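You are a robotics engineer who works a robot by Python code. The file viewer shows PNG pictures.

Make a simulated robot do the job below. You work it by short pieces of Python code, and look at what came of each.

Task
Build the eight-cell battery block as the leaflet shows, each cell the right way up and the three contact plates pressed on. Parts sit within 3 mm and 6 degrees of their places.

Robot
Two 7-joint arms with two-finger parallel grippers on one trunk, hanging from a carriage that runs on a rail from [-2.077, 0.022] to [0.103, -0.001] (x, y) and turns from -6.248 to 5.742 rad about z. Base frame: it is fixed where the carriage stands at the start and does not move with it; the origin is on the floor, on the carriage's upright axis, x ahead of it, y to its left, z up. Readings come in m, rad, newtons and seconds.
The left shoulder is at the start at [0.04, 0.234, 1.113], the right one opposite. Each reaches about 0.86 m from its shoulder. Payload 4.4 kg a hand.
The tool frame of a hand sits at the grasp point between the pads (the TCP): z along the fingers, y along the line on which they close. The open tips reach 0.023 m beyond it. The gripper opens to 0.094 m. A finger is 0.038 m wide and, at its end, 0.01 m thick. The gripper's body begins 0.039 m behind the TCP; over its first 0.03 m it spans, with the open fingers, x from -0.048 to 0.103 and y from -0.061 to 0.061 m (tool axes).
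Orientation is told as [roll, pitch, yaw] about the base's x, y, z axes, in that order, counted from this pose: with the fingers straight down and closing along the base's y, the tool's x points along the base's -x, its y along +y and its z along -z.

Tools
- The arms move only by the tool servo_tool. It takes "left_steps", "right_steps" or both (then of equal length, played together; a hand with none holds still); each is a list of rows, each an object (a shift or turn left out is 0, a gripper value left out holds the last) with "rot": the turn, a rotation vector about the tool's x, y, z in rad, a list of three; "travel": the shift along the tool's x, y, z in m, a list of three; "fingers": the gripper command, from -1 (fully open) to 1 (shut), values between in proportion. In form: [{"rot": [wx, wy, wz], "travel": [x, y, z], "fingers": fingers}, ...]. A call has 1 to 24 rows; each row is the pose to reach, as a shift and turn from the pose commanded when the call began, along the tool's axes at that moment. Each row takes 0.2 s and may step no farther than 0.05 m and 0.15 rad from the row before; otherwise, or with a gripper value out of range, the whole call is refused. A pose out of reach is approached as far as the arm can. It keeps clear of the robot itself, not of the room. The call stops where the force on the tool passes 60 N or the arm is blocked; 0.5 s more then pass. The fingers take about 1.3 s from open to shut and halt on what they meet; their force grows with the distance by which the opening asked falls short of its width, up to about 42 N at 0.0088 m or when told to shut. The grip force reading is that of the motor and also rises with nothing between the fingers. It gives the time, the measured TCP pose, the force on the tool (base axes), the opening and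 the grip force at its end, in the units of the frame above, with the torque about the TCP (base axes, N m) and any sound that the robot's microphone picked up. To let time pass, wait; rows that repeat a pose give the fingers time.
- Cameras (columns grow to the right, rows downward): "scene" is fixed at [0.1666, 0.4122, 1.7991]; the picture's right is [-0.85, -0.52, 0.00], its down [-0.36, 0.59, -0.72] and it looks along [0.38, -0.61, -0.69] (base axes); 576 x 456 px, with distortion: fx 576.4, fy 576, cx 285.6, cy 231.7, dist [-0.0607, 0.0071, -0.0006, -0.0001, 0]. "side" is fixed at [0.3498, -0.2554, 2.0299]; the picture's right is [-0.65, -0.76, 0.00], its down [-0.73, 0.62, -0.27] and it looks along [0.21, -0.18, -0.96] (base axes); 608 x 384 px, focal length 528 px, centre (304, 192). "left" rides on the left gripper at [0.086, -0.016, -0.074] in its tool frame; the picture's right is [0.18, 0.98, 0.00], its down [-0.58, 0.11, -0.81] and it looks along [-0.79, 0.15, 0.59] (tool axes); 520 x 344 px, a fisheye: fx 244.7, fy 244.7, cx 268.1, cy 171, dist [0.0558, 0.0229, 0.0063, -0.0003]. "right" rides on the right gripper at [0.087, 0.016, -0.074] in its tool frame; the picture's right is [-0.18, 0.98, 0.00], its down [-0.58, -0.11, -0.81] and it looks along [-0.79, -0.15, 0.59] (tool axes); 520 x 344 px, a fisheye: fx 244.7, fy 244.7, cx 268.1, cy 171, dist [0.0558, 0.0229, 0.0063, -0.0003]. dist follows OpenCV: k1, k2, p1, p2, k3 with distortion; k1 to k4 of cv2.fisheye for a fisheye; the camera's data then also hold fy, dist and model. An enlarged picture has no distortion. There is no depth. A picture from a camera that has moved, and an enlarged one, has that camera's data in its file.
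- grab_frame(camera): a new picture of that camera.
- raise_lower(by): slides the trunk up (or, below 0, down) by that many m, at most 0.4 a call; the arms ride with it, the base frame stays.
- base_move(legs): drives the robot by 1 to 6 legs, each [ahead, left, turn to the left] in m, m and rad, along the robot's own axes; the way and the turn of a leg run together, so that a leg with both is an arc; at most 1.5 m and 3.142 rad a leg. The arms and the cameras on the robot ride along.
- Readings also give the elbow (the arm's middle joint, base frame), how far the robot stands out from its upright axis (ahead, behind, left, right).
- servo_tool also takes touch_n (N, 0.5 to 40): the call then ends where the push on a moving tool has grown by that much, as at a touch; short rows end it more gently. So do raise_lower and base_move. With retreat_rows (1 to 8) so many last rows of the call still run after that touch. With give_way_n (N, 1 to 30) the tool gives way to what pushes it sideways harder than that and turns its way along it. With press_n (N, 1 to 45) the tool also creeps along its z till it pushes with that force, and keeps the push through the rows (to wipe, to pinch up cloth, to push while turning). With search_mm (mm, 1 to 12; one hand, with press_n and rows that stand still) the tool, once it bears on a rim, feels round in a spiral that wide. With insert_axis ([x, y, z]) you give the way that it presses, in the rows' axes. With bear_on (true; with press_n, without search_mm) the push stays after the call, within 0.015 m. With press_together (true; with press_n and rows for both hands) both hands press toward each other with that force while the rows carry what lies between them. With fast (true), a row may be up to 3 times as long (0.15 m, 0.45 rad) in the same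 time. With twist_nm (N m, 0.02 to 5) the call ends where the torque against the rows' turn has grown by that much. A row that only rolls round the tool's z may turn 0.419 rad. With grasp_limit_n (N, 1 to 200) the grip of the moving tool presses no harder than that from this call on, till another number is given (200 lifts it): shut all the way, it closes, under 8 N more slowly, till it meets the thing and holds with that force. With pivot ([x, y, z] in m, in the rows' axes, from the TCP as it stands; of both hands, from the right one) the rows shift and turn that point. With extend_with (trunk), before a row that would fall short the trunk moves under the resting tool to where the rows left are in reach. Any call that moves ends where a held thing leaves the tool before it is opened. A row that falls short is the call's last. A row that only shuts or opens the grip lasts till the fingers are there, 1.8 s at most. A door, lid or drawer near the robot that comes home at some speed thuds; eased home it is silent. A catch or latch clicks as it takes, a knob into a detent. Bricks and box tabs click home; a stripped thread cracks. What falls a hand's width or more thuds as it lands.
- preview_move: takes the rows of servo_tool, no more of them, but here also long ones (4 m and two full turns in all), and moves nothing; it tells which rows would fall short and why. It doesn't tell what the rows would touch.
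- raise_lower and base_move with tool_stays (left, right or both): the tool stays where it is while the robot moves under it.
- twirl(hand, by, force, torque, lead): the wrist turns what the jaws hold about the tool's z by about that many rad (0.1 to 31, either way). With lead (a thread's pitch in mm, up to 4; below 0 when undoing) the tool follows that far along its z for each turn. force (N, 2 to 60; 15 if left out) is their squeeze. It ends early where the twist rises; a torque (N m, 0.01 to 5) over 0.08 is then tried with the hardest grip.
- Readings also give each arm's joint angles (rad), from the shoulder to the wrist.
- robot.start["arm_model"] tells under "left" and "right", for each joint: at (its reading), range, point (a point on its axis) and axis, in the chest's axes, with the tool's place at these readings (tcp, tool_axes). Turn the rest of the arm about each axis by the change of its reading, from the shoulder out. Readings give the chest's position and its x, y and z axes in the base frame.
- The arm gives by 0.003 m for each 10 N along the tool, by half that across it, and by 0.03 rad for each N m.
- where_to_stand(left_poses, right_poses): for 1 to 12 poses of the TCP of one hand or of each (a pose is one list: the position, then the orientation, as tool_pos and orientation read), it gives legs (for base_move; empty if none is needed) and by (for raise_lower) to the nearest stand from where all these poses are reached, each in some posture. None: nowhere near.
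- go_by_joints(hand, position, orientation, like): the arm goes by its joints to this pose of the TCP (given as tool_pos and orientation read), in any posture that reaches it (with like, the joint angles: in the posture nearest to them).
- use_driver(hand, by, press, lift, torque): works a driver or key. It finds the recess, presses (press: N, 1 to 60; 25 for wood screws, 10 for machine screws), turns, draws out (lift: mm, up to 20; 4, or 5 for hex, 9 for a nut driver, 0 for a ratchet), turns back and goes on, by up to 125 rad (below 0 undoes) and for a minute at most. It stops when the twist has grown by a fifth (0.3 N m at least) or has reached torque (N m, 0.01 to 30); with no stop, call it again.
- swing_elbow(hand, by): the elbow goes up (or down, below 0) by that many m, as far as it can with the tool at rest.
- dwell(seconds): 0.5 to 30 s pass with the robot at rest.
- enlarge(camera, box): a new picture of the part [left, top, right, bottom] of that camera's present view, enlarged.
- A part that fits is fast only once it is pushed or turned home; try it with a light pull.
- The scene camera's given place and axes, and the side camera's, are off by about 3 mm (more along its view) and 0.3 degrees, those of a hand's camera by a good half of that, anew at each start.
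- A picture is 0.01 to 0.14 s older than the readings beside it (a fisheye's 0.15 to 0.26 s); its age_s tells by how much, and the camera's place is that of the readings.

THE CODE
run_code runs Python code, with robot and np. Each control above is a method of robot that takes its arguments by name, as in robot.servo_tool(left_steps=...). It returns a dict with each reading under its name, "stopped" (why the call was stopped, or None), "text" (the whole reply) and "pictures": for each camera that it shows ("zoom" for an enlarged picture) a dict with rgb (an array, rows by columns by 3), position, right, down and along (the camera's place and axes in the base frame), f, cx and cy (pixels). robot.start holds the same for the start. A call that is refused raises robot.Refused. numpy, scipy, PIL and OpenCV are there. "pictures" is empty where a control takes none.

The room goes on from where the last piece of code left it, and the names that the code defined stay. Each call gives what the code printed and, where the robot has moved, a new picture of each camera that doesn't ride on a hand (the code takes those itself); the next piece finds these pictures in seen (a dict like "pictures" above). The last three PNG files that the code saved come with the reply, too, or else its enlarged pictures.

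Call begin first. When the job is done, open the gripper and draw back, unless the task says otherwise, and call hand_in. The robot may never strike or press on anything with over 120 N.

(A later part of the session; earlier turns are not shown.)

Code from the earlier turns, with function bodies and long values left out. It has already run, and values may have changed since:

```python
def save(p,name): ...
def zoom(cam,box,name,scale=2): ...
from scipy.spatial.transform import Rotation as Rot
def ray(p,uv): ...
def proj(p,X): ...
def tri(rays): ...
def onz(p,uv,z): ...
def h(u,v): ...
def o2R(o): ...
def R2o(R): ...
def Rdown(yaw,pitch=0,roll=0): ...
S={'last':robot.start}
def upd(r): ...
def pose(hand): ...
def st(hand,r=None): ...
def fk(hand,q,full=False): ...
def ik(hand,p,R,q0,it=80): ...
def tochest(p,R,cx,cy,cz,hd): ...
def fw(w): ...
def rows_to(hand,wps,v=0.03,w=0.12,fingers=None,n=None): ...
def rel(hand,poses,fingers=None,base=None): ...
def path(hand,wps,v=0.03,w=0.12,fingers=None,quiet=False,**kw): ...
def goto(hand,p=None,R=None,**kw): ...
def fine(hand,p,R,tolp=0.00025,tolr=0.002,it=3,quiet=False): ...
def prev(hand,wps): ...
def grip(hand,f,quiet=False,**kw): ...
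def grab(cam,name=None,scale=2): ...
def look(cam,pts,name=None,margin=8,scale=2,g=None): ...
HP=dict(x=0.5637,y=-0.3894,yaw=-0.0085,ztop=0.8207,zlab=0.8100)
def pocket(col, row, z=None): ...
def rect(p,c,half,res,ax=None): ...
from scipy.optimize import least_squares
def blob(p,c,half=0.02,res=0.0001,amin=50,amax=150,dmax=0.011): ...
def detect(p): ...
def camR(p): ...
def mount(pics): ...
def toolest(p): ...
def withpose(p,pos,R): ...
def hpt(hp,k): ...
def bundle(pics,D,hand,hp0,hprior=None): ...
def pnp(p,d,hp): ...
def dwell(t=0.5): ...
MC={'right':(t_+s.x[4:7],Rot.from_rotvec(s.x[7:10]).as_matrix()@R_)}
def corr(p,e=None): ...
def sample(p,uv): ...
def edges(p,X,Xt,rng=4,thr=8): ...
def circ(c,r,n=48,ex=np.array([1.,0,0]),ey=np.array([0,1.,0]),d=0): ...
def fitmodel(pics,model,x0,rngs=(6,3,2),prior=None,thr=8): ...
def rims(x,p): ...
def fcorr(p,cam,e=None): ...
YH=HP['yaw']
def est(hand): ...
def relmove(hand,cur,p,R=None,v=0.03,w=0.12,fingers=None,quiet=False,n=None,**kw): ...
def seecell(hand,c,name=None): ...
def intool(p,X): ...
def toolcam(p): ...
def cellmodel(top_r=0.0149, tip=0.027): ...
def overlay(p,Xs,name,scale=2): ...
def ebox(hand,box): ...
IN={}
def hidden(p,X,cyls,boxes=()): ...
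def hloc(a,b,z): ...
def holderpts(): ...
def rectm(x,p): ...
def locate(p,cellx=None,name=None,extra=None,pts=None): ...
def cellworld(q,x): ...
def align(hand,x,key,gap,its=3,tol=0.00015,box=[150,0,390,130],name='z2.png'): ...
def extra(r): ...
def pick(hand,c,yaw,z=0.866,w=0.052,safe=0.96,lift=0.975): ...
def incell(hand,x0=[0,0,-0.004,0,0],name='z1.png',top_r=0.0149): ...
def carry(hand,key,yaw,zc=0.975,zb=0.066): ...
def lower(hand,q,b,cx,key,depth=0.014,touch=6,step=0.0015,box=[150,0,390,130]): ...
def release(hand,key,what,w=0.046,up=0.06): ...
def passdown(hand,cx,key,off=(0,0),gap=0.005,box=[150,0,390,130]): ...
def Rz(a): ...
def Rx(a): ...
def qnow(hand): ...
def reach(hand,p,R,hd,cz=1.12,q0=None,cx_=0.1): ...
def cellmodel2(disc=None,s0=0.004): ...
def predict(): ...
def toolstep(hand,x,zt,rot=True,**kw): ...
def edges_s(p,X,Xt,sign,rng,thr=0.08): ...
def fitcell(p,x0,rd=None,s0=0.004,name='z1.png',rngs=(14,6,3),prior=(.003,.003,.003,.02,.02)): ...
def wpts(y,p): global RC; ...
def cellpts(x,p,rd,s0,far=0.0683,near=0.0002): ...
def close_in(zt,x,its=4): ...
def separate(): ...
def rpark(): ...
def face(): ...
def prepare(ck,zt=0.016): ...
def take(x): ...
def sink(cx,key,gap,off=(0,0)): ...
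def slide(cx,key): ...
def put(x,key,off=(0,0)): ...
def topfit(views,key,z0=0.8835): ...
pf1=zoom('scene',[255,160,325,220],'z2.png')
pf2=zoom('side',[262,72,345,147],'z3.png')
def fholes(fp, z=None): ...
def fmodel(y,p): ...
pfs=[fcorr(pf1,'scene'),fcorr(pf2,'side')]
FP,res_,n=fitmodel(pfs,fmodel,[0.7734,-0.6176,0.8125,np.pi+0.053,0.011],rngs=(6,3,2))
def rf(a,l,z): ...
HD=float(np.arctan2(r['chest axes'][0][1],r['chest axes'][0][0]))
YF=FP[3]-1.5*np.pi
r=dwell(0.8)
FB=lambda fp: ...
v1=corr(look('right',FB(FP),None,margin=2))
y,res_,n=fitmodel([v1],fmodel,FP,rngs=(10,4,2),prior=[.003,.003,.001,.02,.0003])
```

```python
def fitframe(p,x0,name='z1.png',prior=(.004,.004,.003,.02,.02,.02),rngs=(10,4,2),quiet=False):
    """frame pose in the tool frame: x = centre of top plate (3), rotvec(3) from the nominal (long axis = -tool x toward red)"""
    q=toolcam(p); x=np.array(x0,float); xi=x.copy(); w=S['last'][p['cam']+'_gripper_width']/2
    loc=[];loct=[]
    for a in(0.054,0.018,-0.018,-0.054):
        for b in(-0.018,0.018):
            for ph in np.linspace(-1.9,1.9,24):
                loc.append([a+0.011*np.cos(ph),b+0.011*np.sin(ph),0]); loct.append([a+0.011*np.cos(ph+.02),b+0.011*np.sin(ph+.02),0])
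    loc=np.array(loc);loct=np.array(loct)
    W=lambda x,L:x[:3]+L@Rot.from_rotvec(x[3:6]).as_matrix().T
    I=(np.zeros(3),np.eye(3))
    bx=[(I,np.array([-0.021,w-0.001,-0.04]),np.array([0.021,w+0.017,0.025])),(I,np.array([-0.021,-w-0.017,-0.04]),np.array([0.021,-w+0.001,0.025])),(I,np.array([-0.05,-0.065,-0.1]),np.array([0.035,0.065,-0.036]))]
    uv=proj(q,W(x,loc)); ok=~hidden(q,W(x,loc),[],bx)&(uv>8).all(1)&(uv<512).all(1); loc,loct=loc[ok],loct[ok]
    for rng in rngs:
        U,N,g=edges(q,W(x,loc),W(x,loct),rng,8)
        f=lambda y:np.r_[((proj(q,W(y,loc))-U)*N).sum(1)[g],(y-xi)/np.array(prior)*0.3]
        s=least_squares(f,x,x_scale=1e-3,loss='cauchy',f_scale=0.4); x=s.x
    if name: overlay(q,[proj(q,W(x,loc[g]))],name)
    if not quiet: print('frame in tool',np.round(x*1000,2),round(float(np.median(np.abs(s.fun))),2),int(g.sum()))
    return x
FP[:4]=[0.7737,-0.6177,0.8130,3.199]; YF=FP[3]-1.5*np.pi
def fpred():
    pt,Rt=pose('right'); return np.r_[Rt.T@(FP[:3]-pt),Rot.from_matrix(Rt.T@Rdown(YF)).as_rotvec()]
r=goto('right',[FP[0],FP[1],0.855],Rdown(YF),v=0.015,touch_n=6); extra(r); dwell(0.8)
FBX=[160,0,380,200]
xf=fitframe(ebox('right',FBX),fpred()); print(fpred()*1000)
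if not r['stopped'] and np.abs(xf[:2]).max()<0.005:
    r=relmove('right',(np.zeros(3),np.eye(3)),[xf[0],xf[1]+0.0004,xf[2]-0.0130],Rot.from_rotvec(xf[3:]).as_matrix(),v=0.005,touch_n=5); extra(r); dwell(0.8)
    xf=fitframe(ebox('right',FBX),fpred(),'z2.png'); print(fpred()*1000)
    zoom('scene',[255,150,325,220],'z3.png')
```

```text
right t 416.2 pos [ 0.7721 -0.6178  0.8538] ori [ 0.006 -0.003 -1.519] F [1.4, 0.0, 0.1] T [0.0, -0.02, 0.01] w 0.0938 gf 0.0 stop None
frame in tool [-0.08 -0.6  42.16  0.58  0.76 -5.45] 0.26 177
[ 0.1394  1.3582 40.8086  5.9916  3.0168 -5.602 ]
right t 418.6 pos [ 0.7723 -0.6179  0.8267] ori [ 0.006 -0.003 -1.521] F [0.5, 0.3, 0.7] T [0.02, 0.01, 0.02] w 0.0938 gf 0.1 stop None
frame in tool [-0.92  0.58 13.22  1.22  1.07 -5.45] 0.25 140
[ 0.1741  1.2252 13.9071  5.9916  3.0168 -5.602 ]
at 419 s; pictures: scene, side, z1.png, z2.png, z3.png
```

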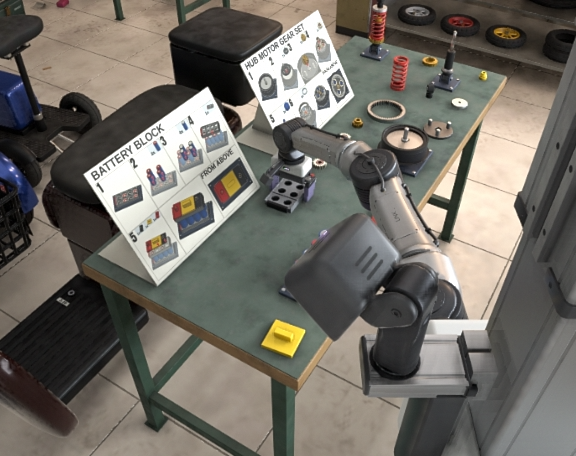

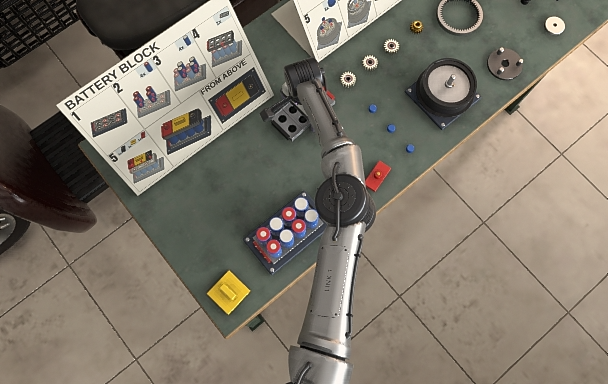

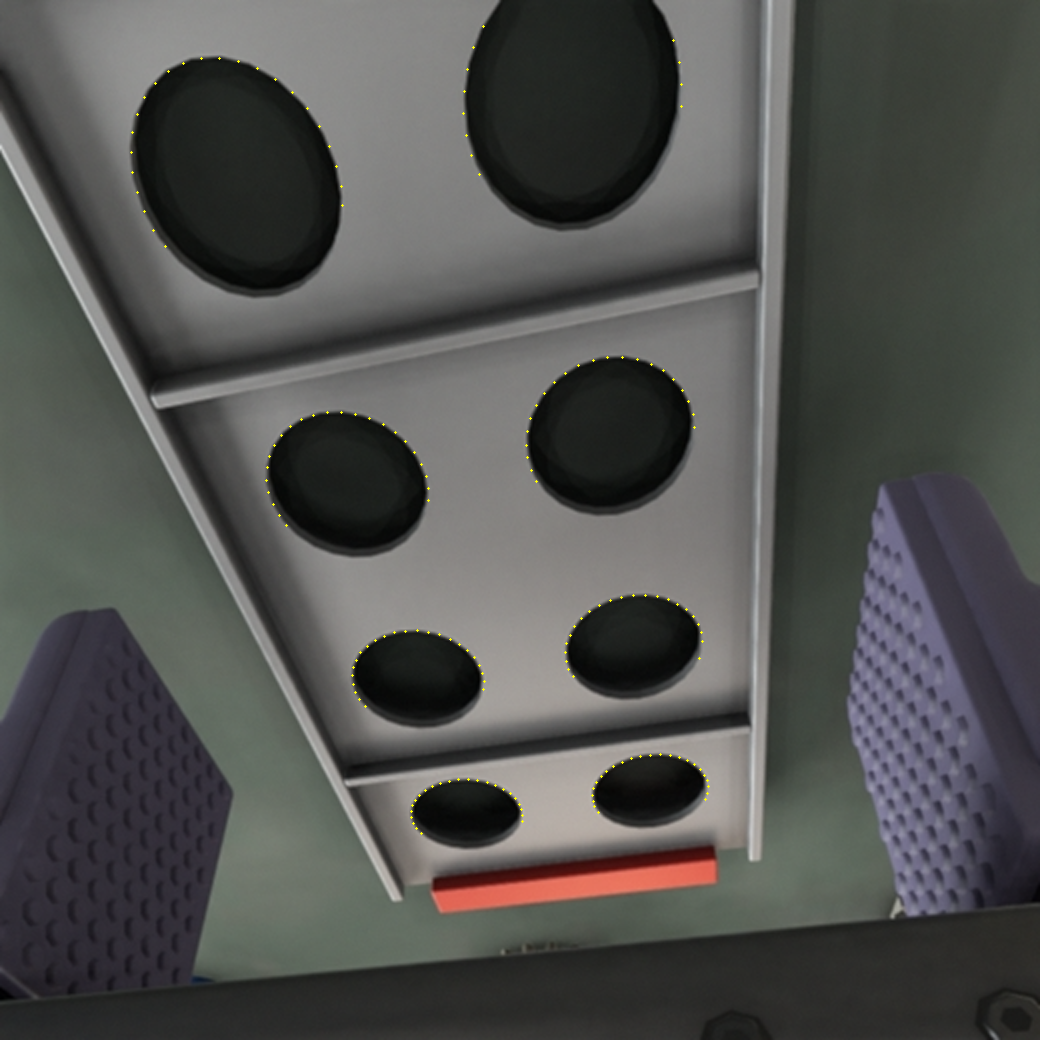

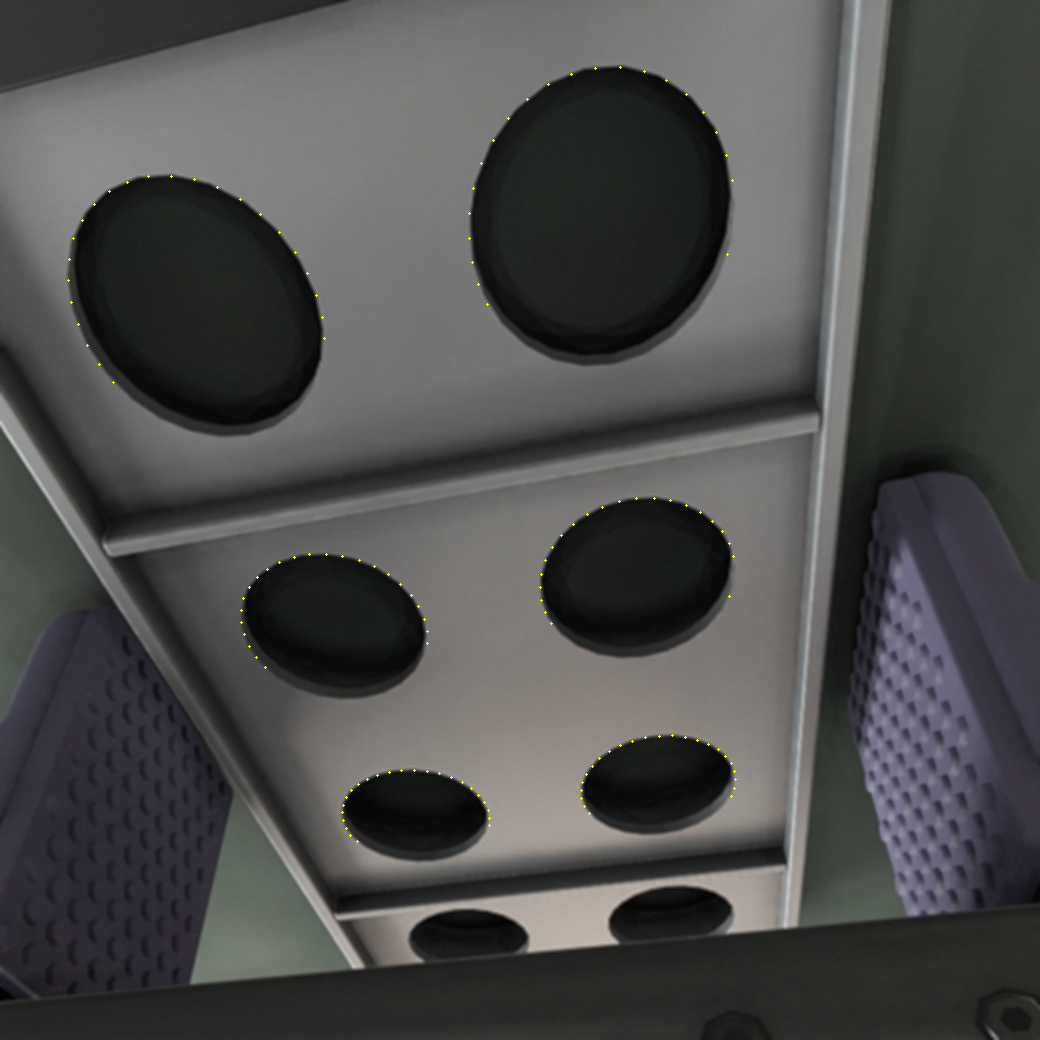

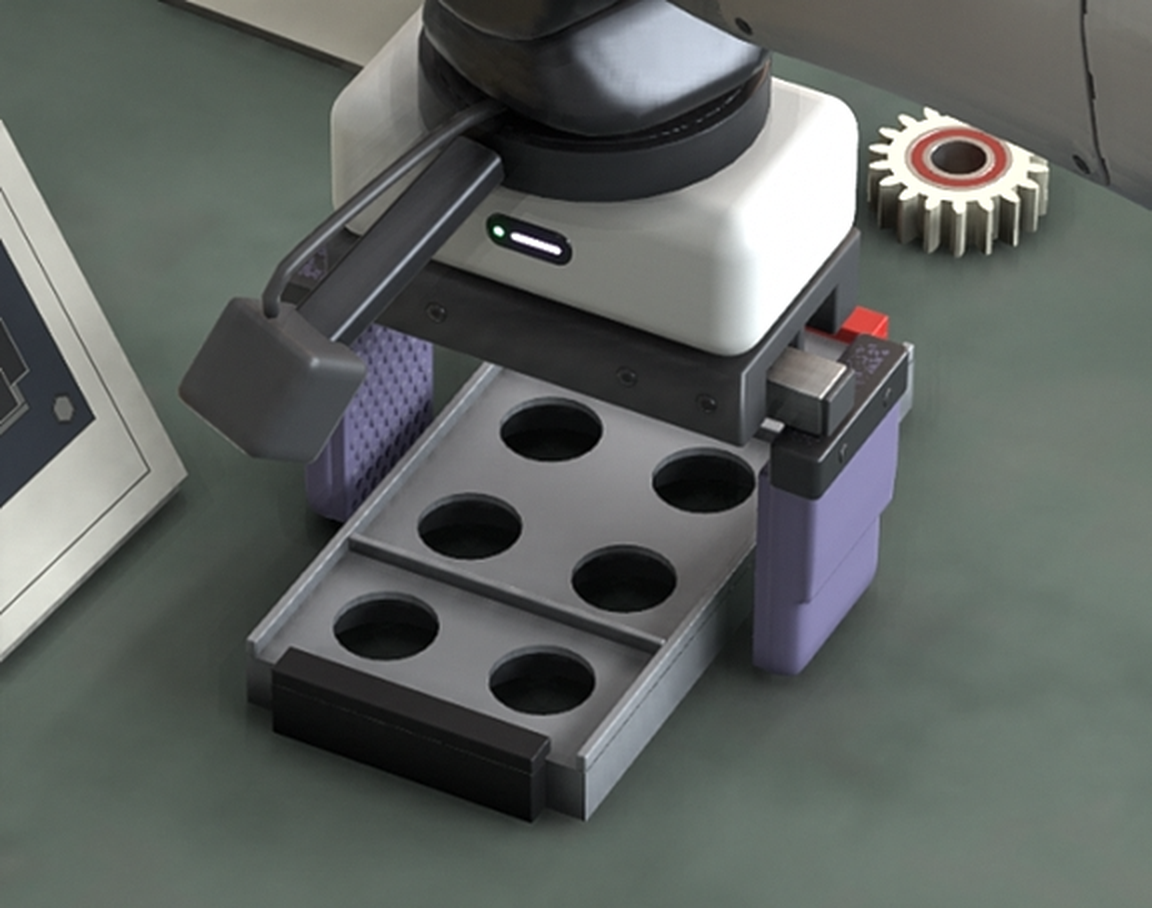

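```python
r=grip('right',1); extra(r); dwell(0.5)
if abs(r['right_gripper_width']-0.077)<0.004:
    p0,_=pose('right')
    r=path('right',[(p0+[0,0,0.03],None)],v=0.01); extra(r)
    r=path('right',[([0.73,-0.58,0.93],None),([0.66,-0.52,0.985],None)],v=0.02); extra(r); dwell(0.6)
    xf=fitframe(ebox('right',FBX),xf,'z2.png')
    YP=np.pi/2+YH
    prev('right',[([0.66,-0.52,0.985],Rdown(0)),([0.66,-0.52,0.985],Rdown(YP))])
    r=path('right',[([0.66,-0.52,0.985],Rdown(0)),([0.66,-0.52,0.985],Rdown(YP))],w=0.1); extra(r)
    r=upd(robot.base_move(legs=[[0,0,-0.63]],tool_stays='right')); print(r['text'])
    HD=float(np.arctan2(r['chest axes'][0][1],r['chest axes'][0][0])); print(HD)
```

```text
right t 420.6 pos [ 0.7725 -0.6179  0.8269] ori [ 0.005 -0.003 -1.514] F [0.2, -0.2, 0.0] T [-0.02, -0.04, -0.02] w 0.0776 gf 41.5 stop None
right t 422.3 pos [ 0.7727 -0.6185  0.8564] ori [ 0.005 -0.003 -1.51 ] F [-0.3, 0.5, -0.5] T [0.01, 0.02, 0.01] w 0.0776 gf 42.0 stop None
right t 424.9 pos [ 0.6605 -0.5184  0.9857] ori [ 0.003  0.002 -1.514] F [-0.5, 0.0, 0.1] T [-0.01, -0.03, 0.01] w 0.0776 gf 41.8 stop None
frame in tool [-0.84 -0.45 13.41  0.92  1.88 -1.53] 0.17 105
every row is in reach
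right t 432.5 pos [ 0.661  -0.5199  0.9851] ori [-0.004  0.004  1.564] F [0.0, -0.6, -0.4] T [-0.03, 0.03, 0.0] w 0.0776 gf 41.6 stop None
t: 438.0
left_tool_pos: [0.4918, 0.2946, 1.0688]
left_orientation: [0.003, 0.0, -0.099]
left_ft_force: [-0.5, -0.2, -0.2]
left_torque: [-0.01, 0.0, 0.0]
left_gripper_width: 0.0564
left_gripper_force: 0.0
left_joint angles: [1.716, 1.239, -1.201, 2.218, 1.929, -1.941, 1.056]
left_elbow: [0.341, 0.5573, 1.1045]
right_tool_pos: [0.6591, -0.5214, 0.9847]
right_orientation: [-0.002, 0.006, 1.559]
right_ft_force: [0.5, -0.4, -1.3]
right_torque: [0.03, -0.01, 0.02]
right_gripper_width: 0.0776
right_gripper_force: 41.2
right_joint angles: [1.508, 0.902, -1.215, 1.185, 1.41, -1.84, -1.407]
right_elbow: [0.3426, -0.5398, 1.0649]
trunk travel left (down, up): [-0.208, 0.562]
robot x, y, heading: [0.1018, -0.0026, -0.102]
stands out: [0.663, 0.094, 0.654, 0.585]
chest position: [0.0992, -0.002, 1.071]
chest axes: [[0.9949, -0.1006, 0.0], [0.1006, 0.9949, 0.0], [0.0, 0.0, 1.0]]
-0.10077317361499999
at 438 s; pictures: scene, side, z2.png
```

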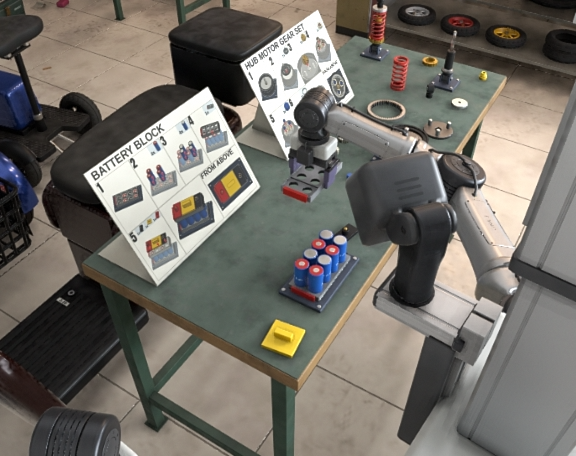

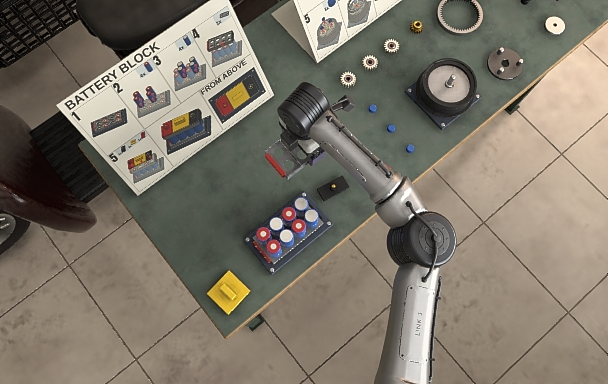

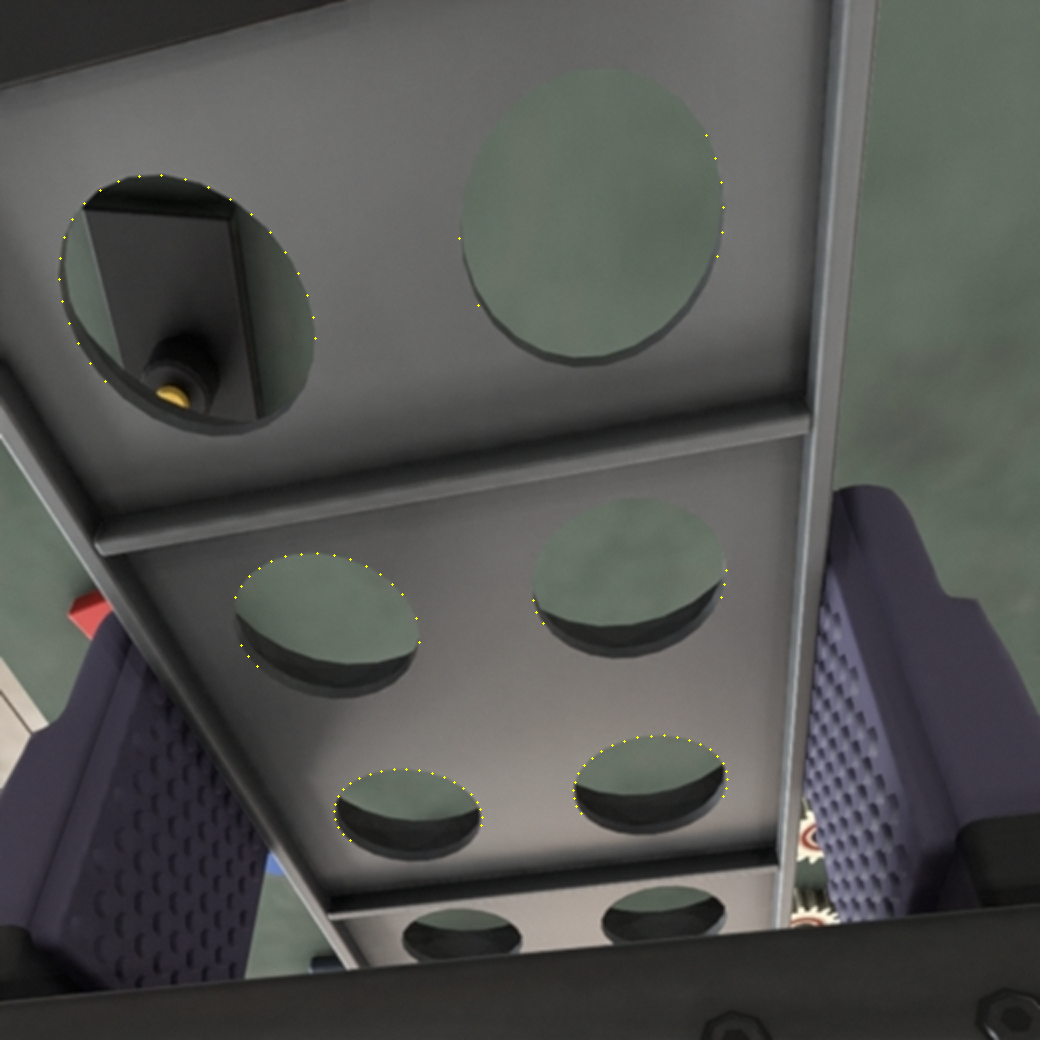

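```python
def frame_target(xf,zplate):
    Rt=Rdown(YP)@Rot.from_rotvec(xf[3:]).as_matrix().T
    return np.array([HP['x'],HP['y'],zplate])-Rt@xf[:3],Rt
pt_,Rt_=frame_target(xf,0.8835+0.008+0.013)
r=path('right',[([pt_[0],pt_[1],0.97],Rt_)],v=0.02); extra(r)
r=goto('right',pt_,Rt_,v=0.01,touch_n=4); extra(r); dwell(0.8)
grab('right','r.png'); p=ebox('right',FBX); xf=fitframe(p,xf,'z1.png')
zoom('scene',[275,215,365,315],'z2.png');
```

```text
right t 440.8 pos [ 0.5584 -0.3915  0.9728] ori [0.003 0.    1.559] F [-0.5, 0.0, -0.8] T [0.01, 0.02, 0.01] w 0.0776 gf 42.1 stop None
right t 443.4 pos [ 0.5573 -0.3899  0.916 ] ori [0.003 0.    1.559] F [0.0, -0.1, -0.7] T [0.03, 0.01, -0.02] w 0.0776 gf 42.2 stop None
frame in tool [-0.86 -0.45 13.37  3.69  1.65 -0.79] 0.25 132
at 444 s; pictures: scene, side, r.png, z1.png, z2.png
```

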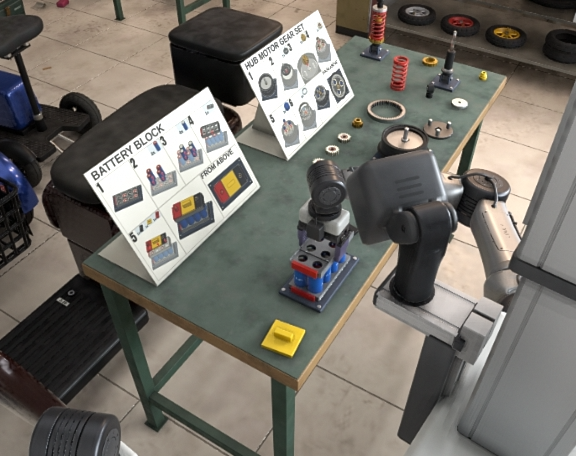

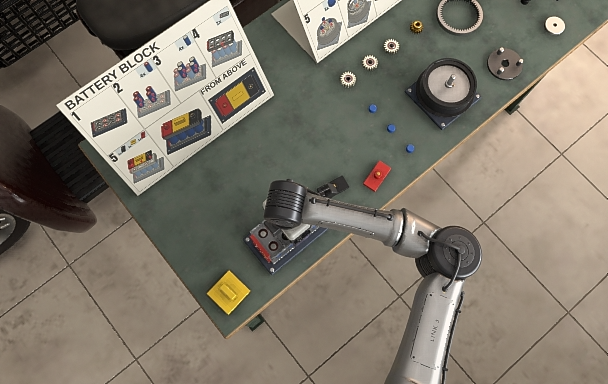

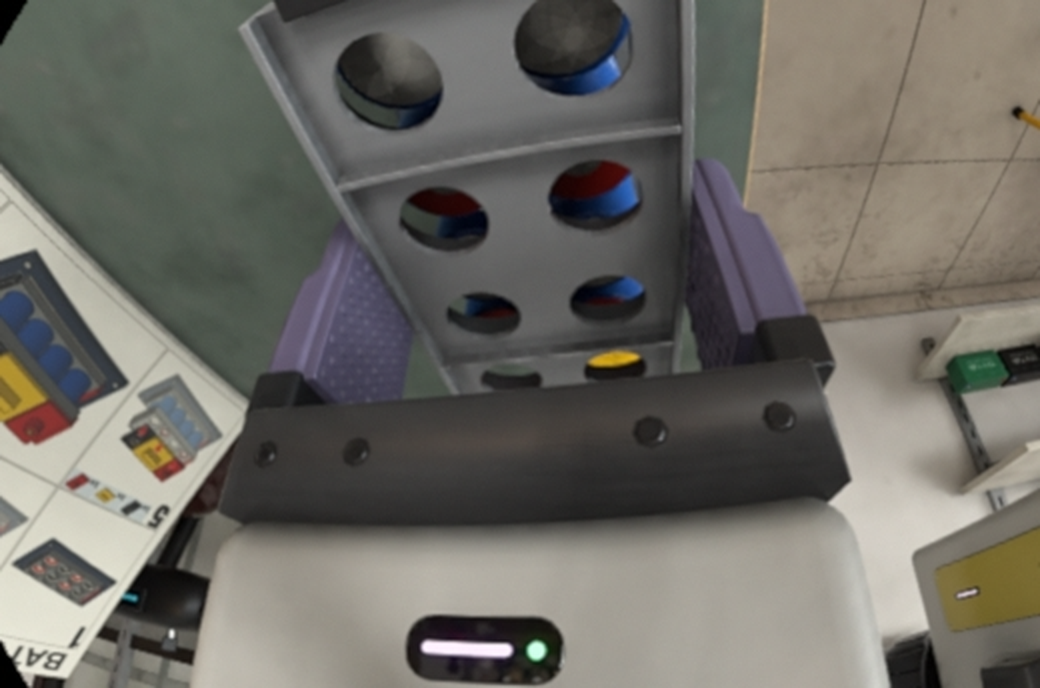

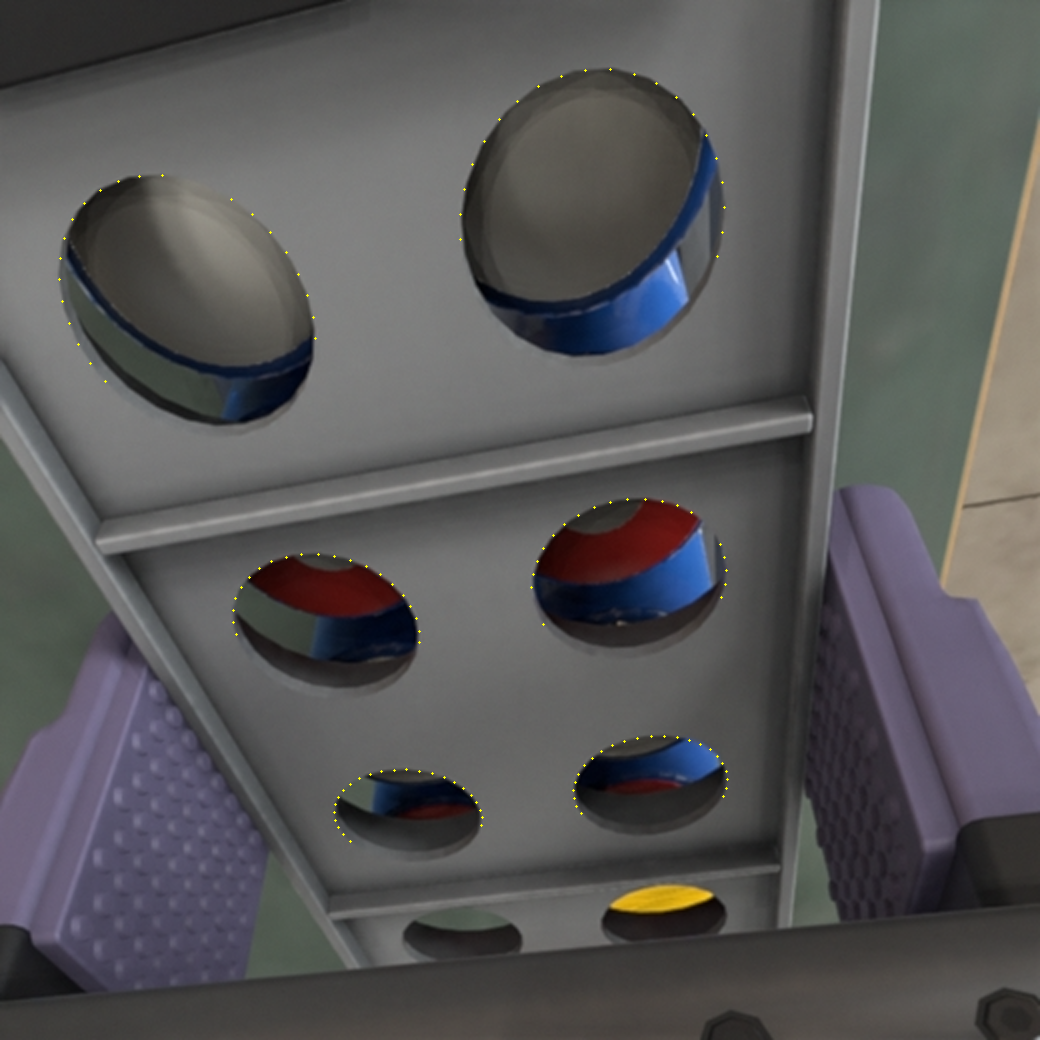

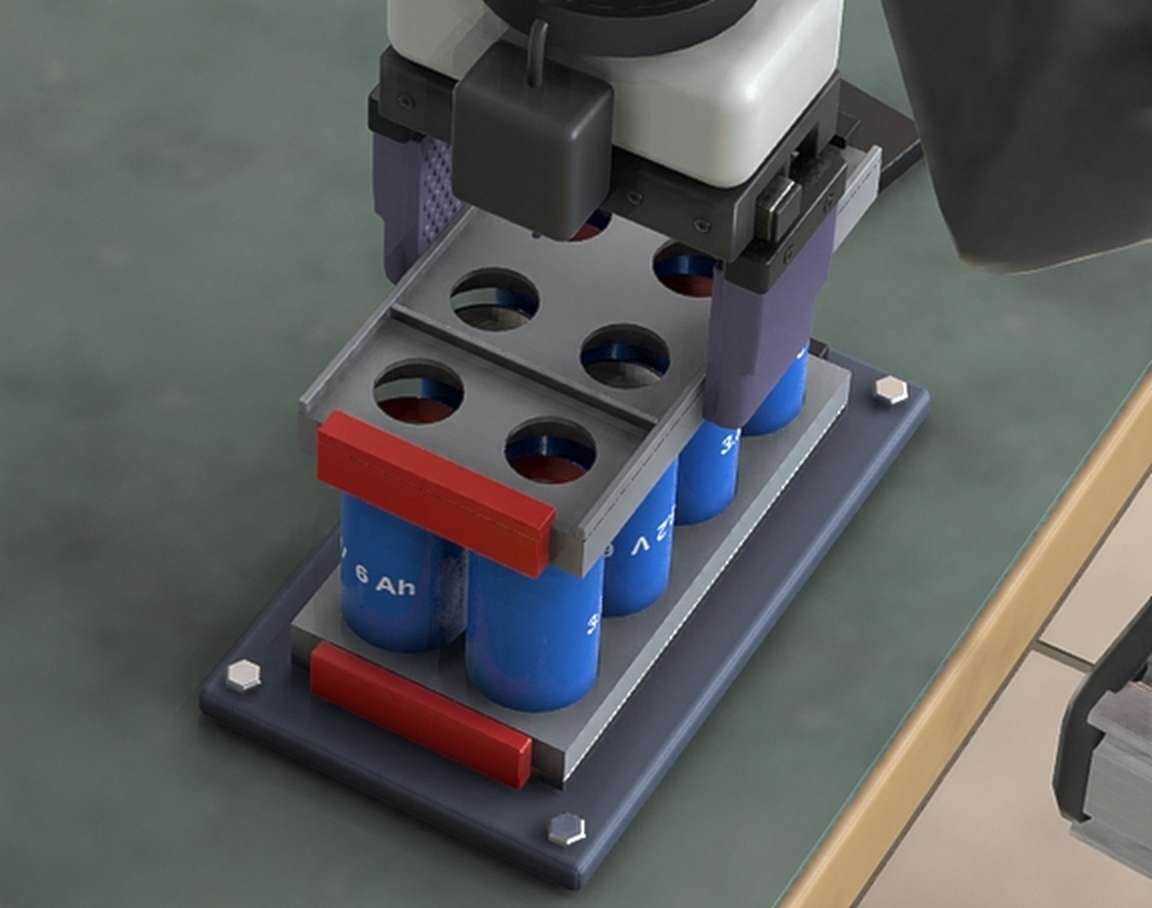

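```python
def floc(p,xf,name='z1.png'):
    q=corr(p); pt,Rt=q['tool2']; tc,Rc=MC['right']; Rf=Rot.from_rotvec(xf[3:]).as_matrix()
    X=[];Xt=[];Bl=[]
    for key in IN:
        up=IN[key]=='red up'; rd=0.01469 if up else 0.014; c=pocket(*key,0.8835+(-0.00094 if up else -0.0002))
        X+=list(circ(c,rd,120));Xt+=list(circ(c,rd,120,d=0.02));Bl+=list(circ(c,rd+0.001,120))
    X,Xt,Bl=map(np.array,(X,Xt,Bl)); e=np.zeros(6)
    hs=np.array([[a,b] for a in(.054,.018,-.018,-.054) for b in(-.018,.018)])
    for rng in (12,5,3):
        q=corr(p,e); p_,R_=q['tool2']
        L=((X-p_)@R_-xf[:3])@Rf; o=(tc-xf[:3])@Rf; ok=np.ones(len(X),bool)
        for zz,rr in((0,0.0100),(0.0015,0.0100),(0.013,0.0155)):
            if (L[:,2]<zz).all(): continue
            I_=o+(L-o)*((zz-o[2])/(L[:,2]-o[2]))[:,None]
            ok&=np.min(np.linalg.norm(I_[:,None,:2]-hs[None],axis=2),1)<rr
        ok&=(proj(q,X)[:,1]<455)
        B=proj(q,Bl[ok]); U,N,g=edges_s(q,X[ok],Xt[ok],lambda U,N:np.sign(((B-U)*N).sum(1)),rng)
        def f(y):
            R2=Rot.from_rotvec(y[3:]).as_matrix()@Rt
            return np.r_[((proj(withpose(p,pt+y[:3]+R2@tc,R2@Rc),X[ok])-U)*N).sum(1)[g]/3,y[:3]/0.0007*0.5,y[3:]/0.002*0.5]
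        s=least_squares(f,e,x_scale=1e-3,loss='cauchy',f_scale=0.6); e=s.x
    q=corr(p,e); q['fit']=(np.round(e*1000,2),int(g.sum()))
    if name: overlay(q,[proj(q,X[ok][g])],name)
    return q
def ferr(tool,xf):
    pt,Rt=tool; c=pt+Rt@xf[:3]; Rf=Rt@Rot.from_rotvec(xf[3:]).as_matrix()
    return c-[HP['x'],HP['y'],0.8835],Rot.from_matrix(Rf@Rdown(YP).T).as_rotvec()
q=floc(p,xf); print(q['fit'],[np.round(v*1000,2) for v in ferr(q['tool2'],xf)],[np.round(v*1000,2) for v in ferr(toolest(p),xf)])
def fixedframe(z0):
    pa=fcorr(zoom('scene',[275,215,365,315],'z2.png'),'scene'); pb=fcorr(zoom('side',[235,195,335,275],'z3.png'),'side')
    def m(y,p_):
        hs=fholes(y)[:4 if p_ is pa else 2]; return np.vstack([circ(c,0.011,32) for c in hs]),np.vstack([circ(c,0.011,32,d=0.02) for c in hs])
    y,res_,n=fitmodel([pa,pb],m,[HP['x'],HP['y'],z0,YH],rngs=(6,3,2),prior=[.003,.003,.003,.003]); print('fixed',np.round((y-[HP['x'],HP['y'],0.8835,YH])*1000,2),res_,n)
    overlay(pb,[proj(pb,m(y,pb)[0]),proj(pb,holderpts()[0])],'z3.png'); overlay(pa,[proj(pa,m(y,pa)[0]),proj(pa,holderpts()[0])],'z2.png')
fixedframe(0.903)
```

```text
(array([ -1.53,   0.4 ,  -1.25,  -0.89, -21.76,  -7.07]), 182) [array([-2.54,  1.41, 18.43]), array([ -2.6 , -22.65,  -6.88])] [array([-1.31,  1.02, 19.67]), array([-1.71, -0.9 ,  0.2 ])]
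fixed [-2.39  0.98 20.12  2.49] 0.33081409472604345 189
at 444 s; pictures: z1.png, z3.png, z2.png
```

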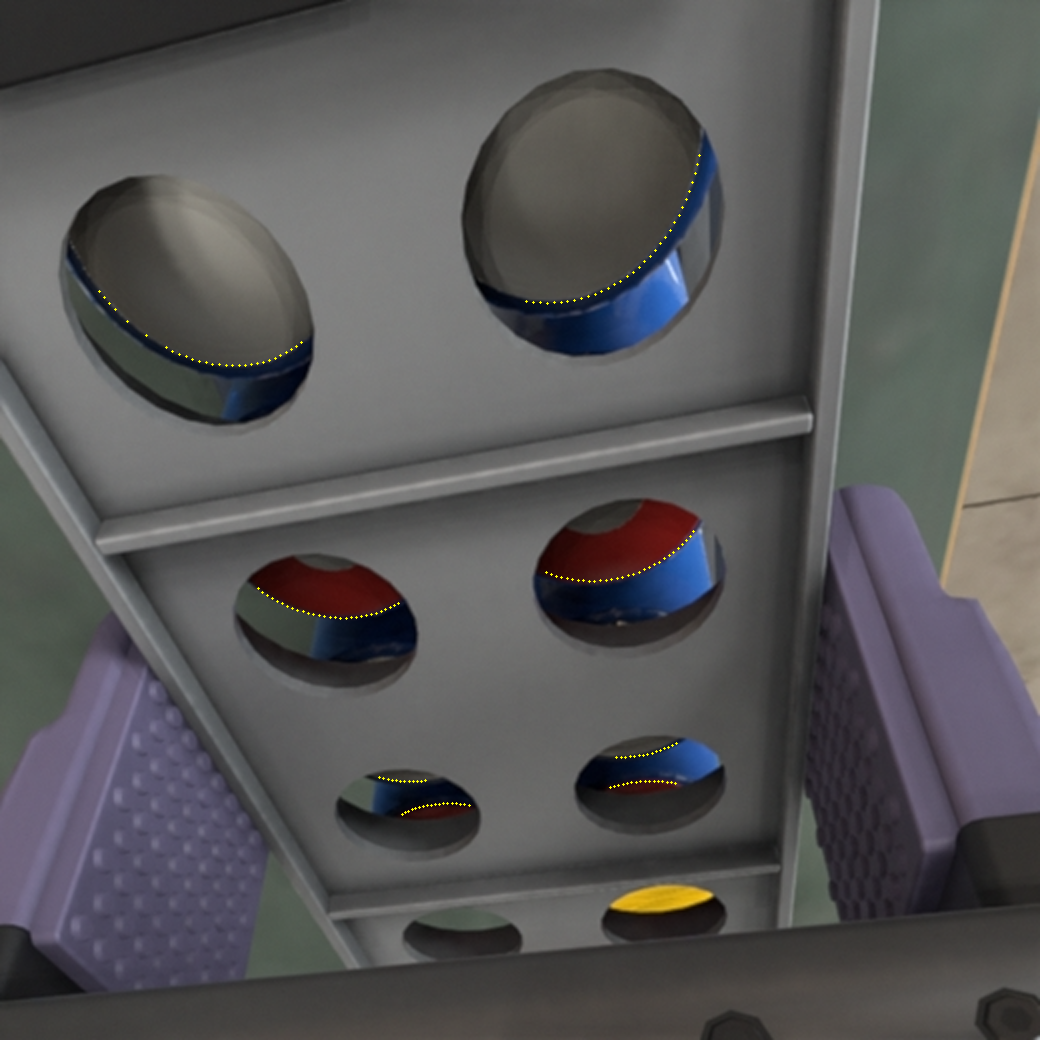

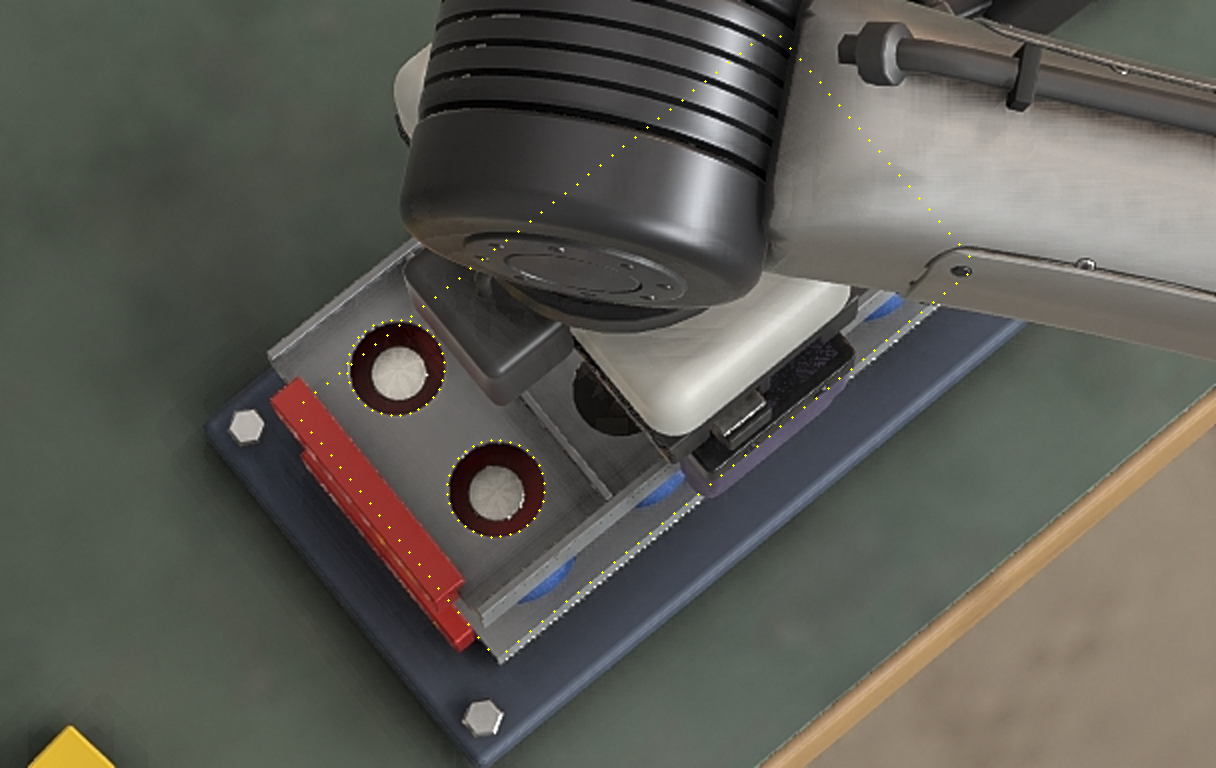

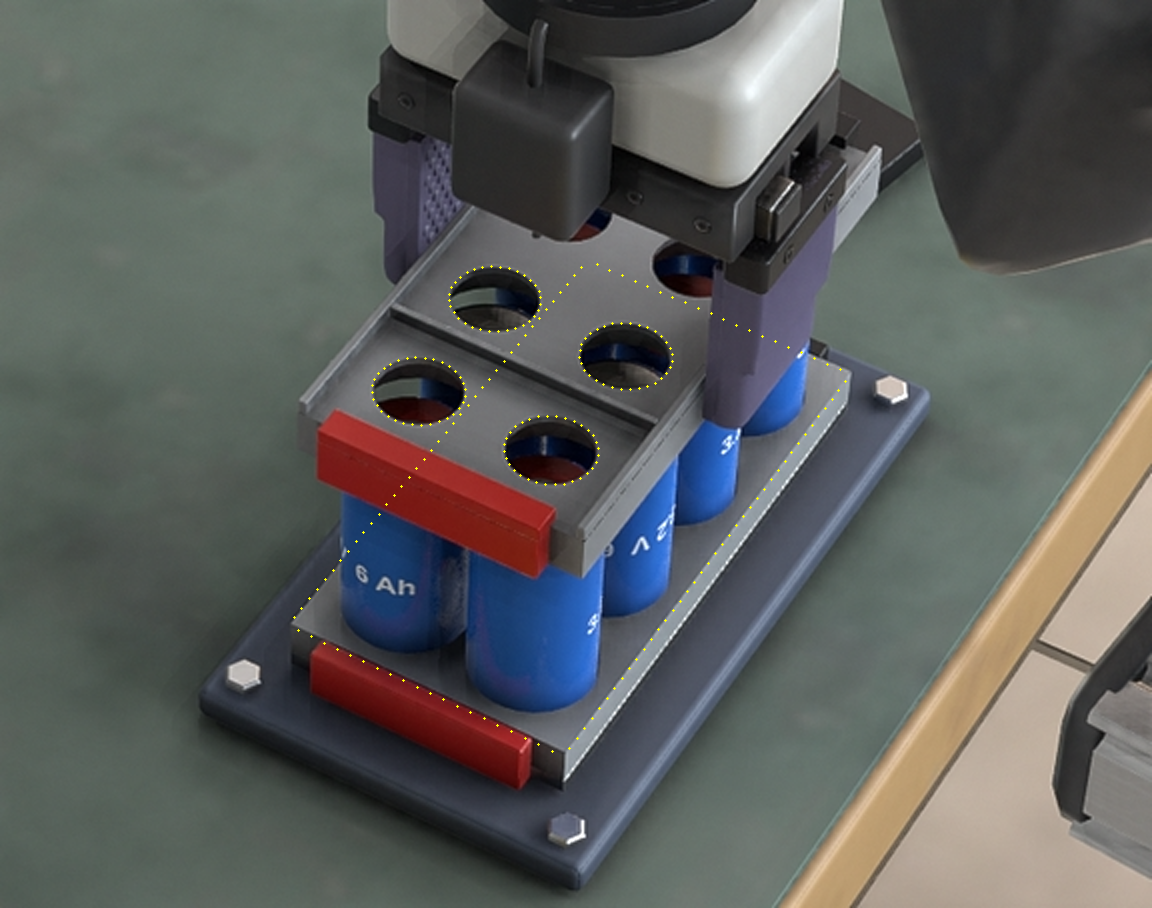

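```python
def floc(p,xf,name='z1.png'):
    q=corr(p); pt,Rt=q['tool2']; tc,Rc=MC['right']; Rf=Rot.from_rotvec(xf[3:]).as_matrix()
    X=[];Xt=[];Bl=[]
    for key in IN:
        up=IN[key]=='red up'; rd=0.01469 if up else 0.014; c=pocket(*key,0.8835+(-0.00094 if up else -0.0002))
        X+=list(circ(c,rd,120));Xt+=list(circ(c,rd,120,d=0.02));Bl+=list(circ(c,rd+0.001,120))
    X,Xt,Bl=map(np.array,(X,Xt,Bl)); e=np.zeros(6)
    hs=np.array([[a,b] for a in(.054,.018,-.018,-.054) for b in(-.018,.018)])
    for rng in (12,6,5):
        q=corr(p,e); p_,R_=q['tool2']
        L=((X-p_)@R_-xf[:3])@Rf; o=(tc-xf[:3])@Rf; ok=np.ones(len(X),bool)
        for zz,rr in((0,0.0100),(0.0015,0.0100),(0.013,0.0155)):
            if (L[:,2]<zz).all(): continue
            I_=o+(L-o)*((zz-o[2])/(L[:,2]-o[2]))[:,None]
            ok&=np.min(np.linalg.norm(I_[:,None,:2]-hs[None],axis=2),1)<rr
        ok&=(proj(q,X)[:,1]<455)
        B=proj(q,Bl[ok]); U,N,g=edges_s(q,X[ok],Xt[ok],lambda U,N:np.sign(((B-U)*N).sum(1)),rng)
        def f(y):
            R2=Rot.from_rotvec(y[3:]).as_matrix()@Rt
            d=((proj(withpose(p,pt+y[:3]+R2@tc,R2@Rc),X[ok])-U)*N).sum(1)[g]
            return np.r_[np.tanh(d/3)*3/5,y[:3]/0.0007,y[3:]/0.002]
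        s=least_squares(f,e,x_scale=1e-3); e=s.x
    q=corr(p,e); q['fit']=(np.round(e*1000,2),int(g.sum()))
    if name: overlay(q,[proj(q,X[ok][g])],name)
    return q
q=floc(p,xf); print(q['fit'],[np.round(v*1000,2) for v in ferr(q['tool2'],xf)])
for i in range(3):
    d,rv=ferr(q['tool2'],xf); pt,Rt=q['tool2']
    if i and np.abs(d[:2]).max()<0.0005 and abs(d[2]-0.0155)<0.001: break
    r=relmove('right',(pt,Rt),pt-d+[0,0,0.0155],Rt,v=0.003,touch_n=3,quiet=True); extra(r); dwell(0.7)
    p=ebox('right',FBX); q=floc(p,xf); print(q['fit'],[np.round(v*1000,2) for v in ferr(q['tool2'],xf)])
    fixedframe(0.899)
```

```text
(array([-0.83,  0.1 , -0.72, -0.5 , -0.08, -0.25]), 176) [array([-2.13,  1.12, 18.95]), array([-2.2 , -0.98, -0.05])]
(array([-0.22, -0.33, -0.53, -0.22, -0.28,  0.03]), 122) [array([ 1.06, -0.54, 15.72]), array([-1.54, -2.  ,  0.32])]
fixed [ 0.66 -0.89 16.98  3.09] 0.3678466397039288 186
(array([ 0.09, -0.17, -0.38, -0.37, -0.45,  0.14]), 119) [array([-0.51, -0.23, 15.41]), array([-1.62, -1.62, -0.57])]
fixed [-0.83 -0.51 16.72  2.76] 0.33379570292969785 189
(array([ 0.06, -0.12, -0.72, -0.37, -0.39,  0.1 ]), 125) [array([ 0.35,  0.15, 15.6 ]), array([-1.97, -1.11,  0.22])]
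fixed [ 0.04  0.14 16.59  3.33] 0.3326167887103214 189
at 448 s; pictures: scene, side, z1.png, z3.png, z2.png
```

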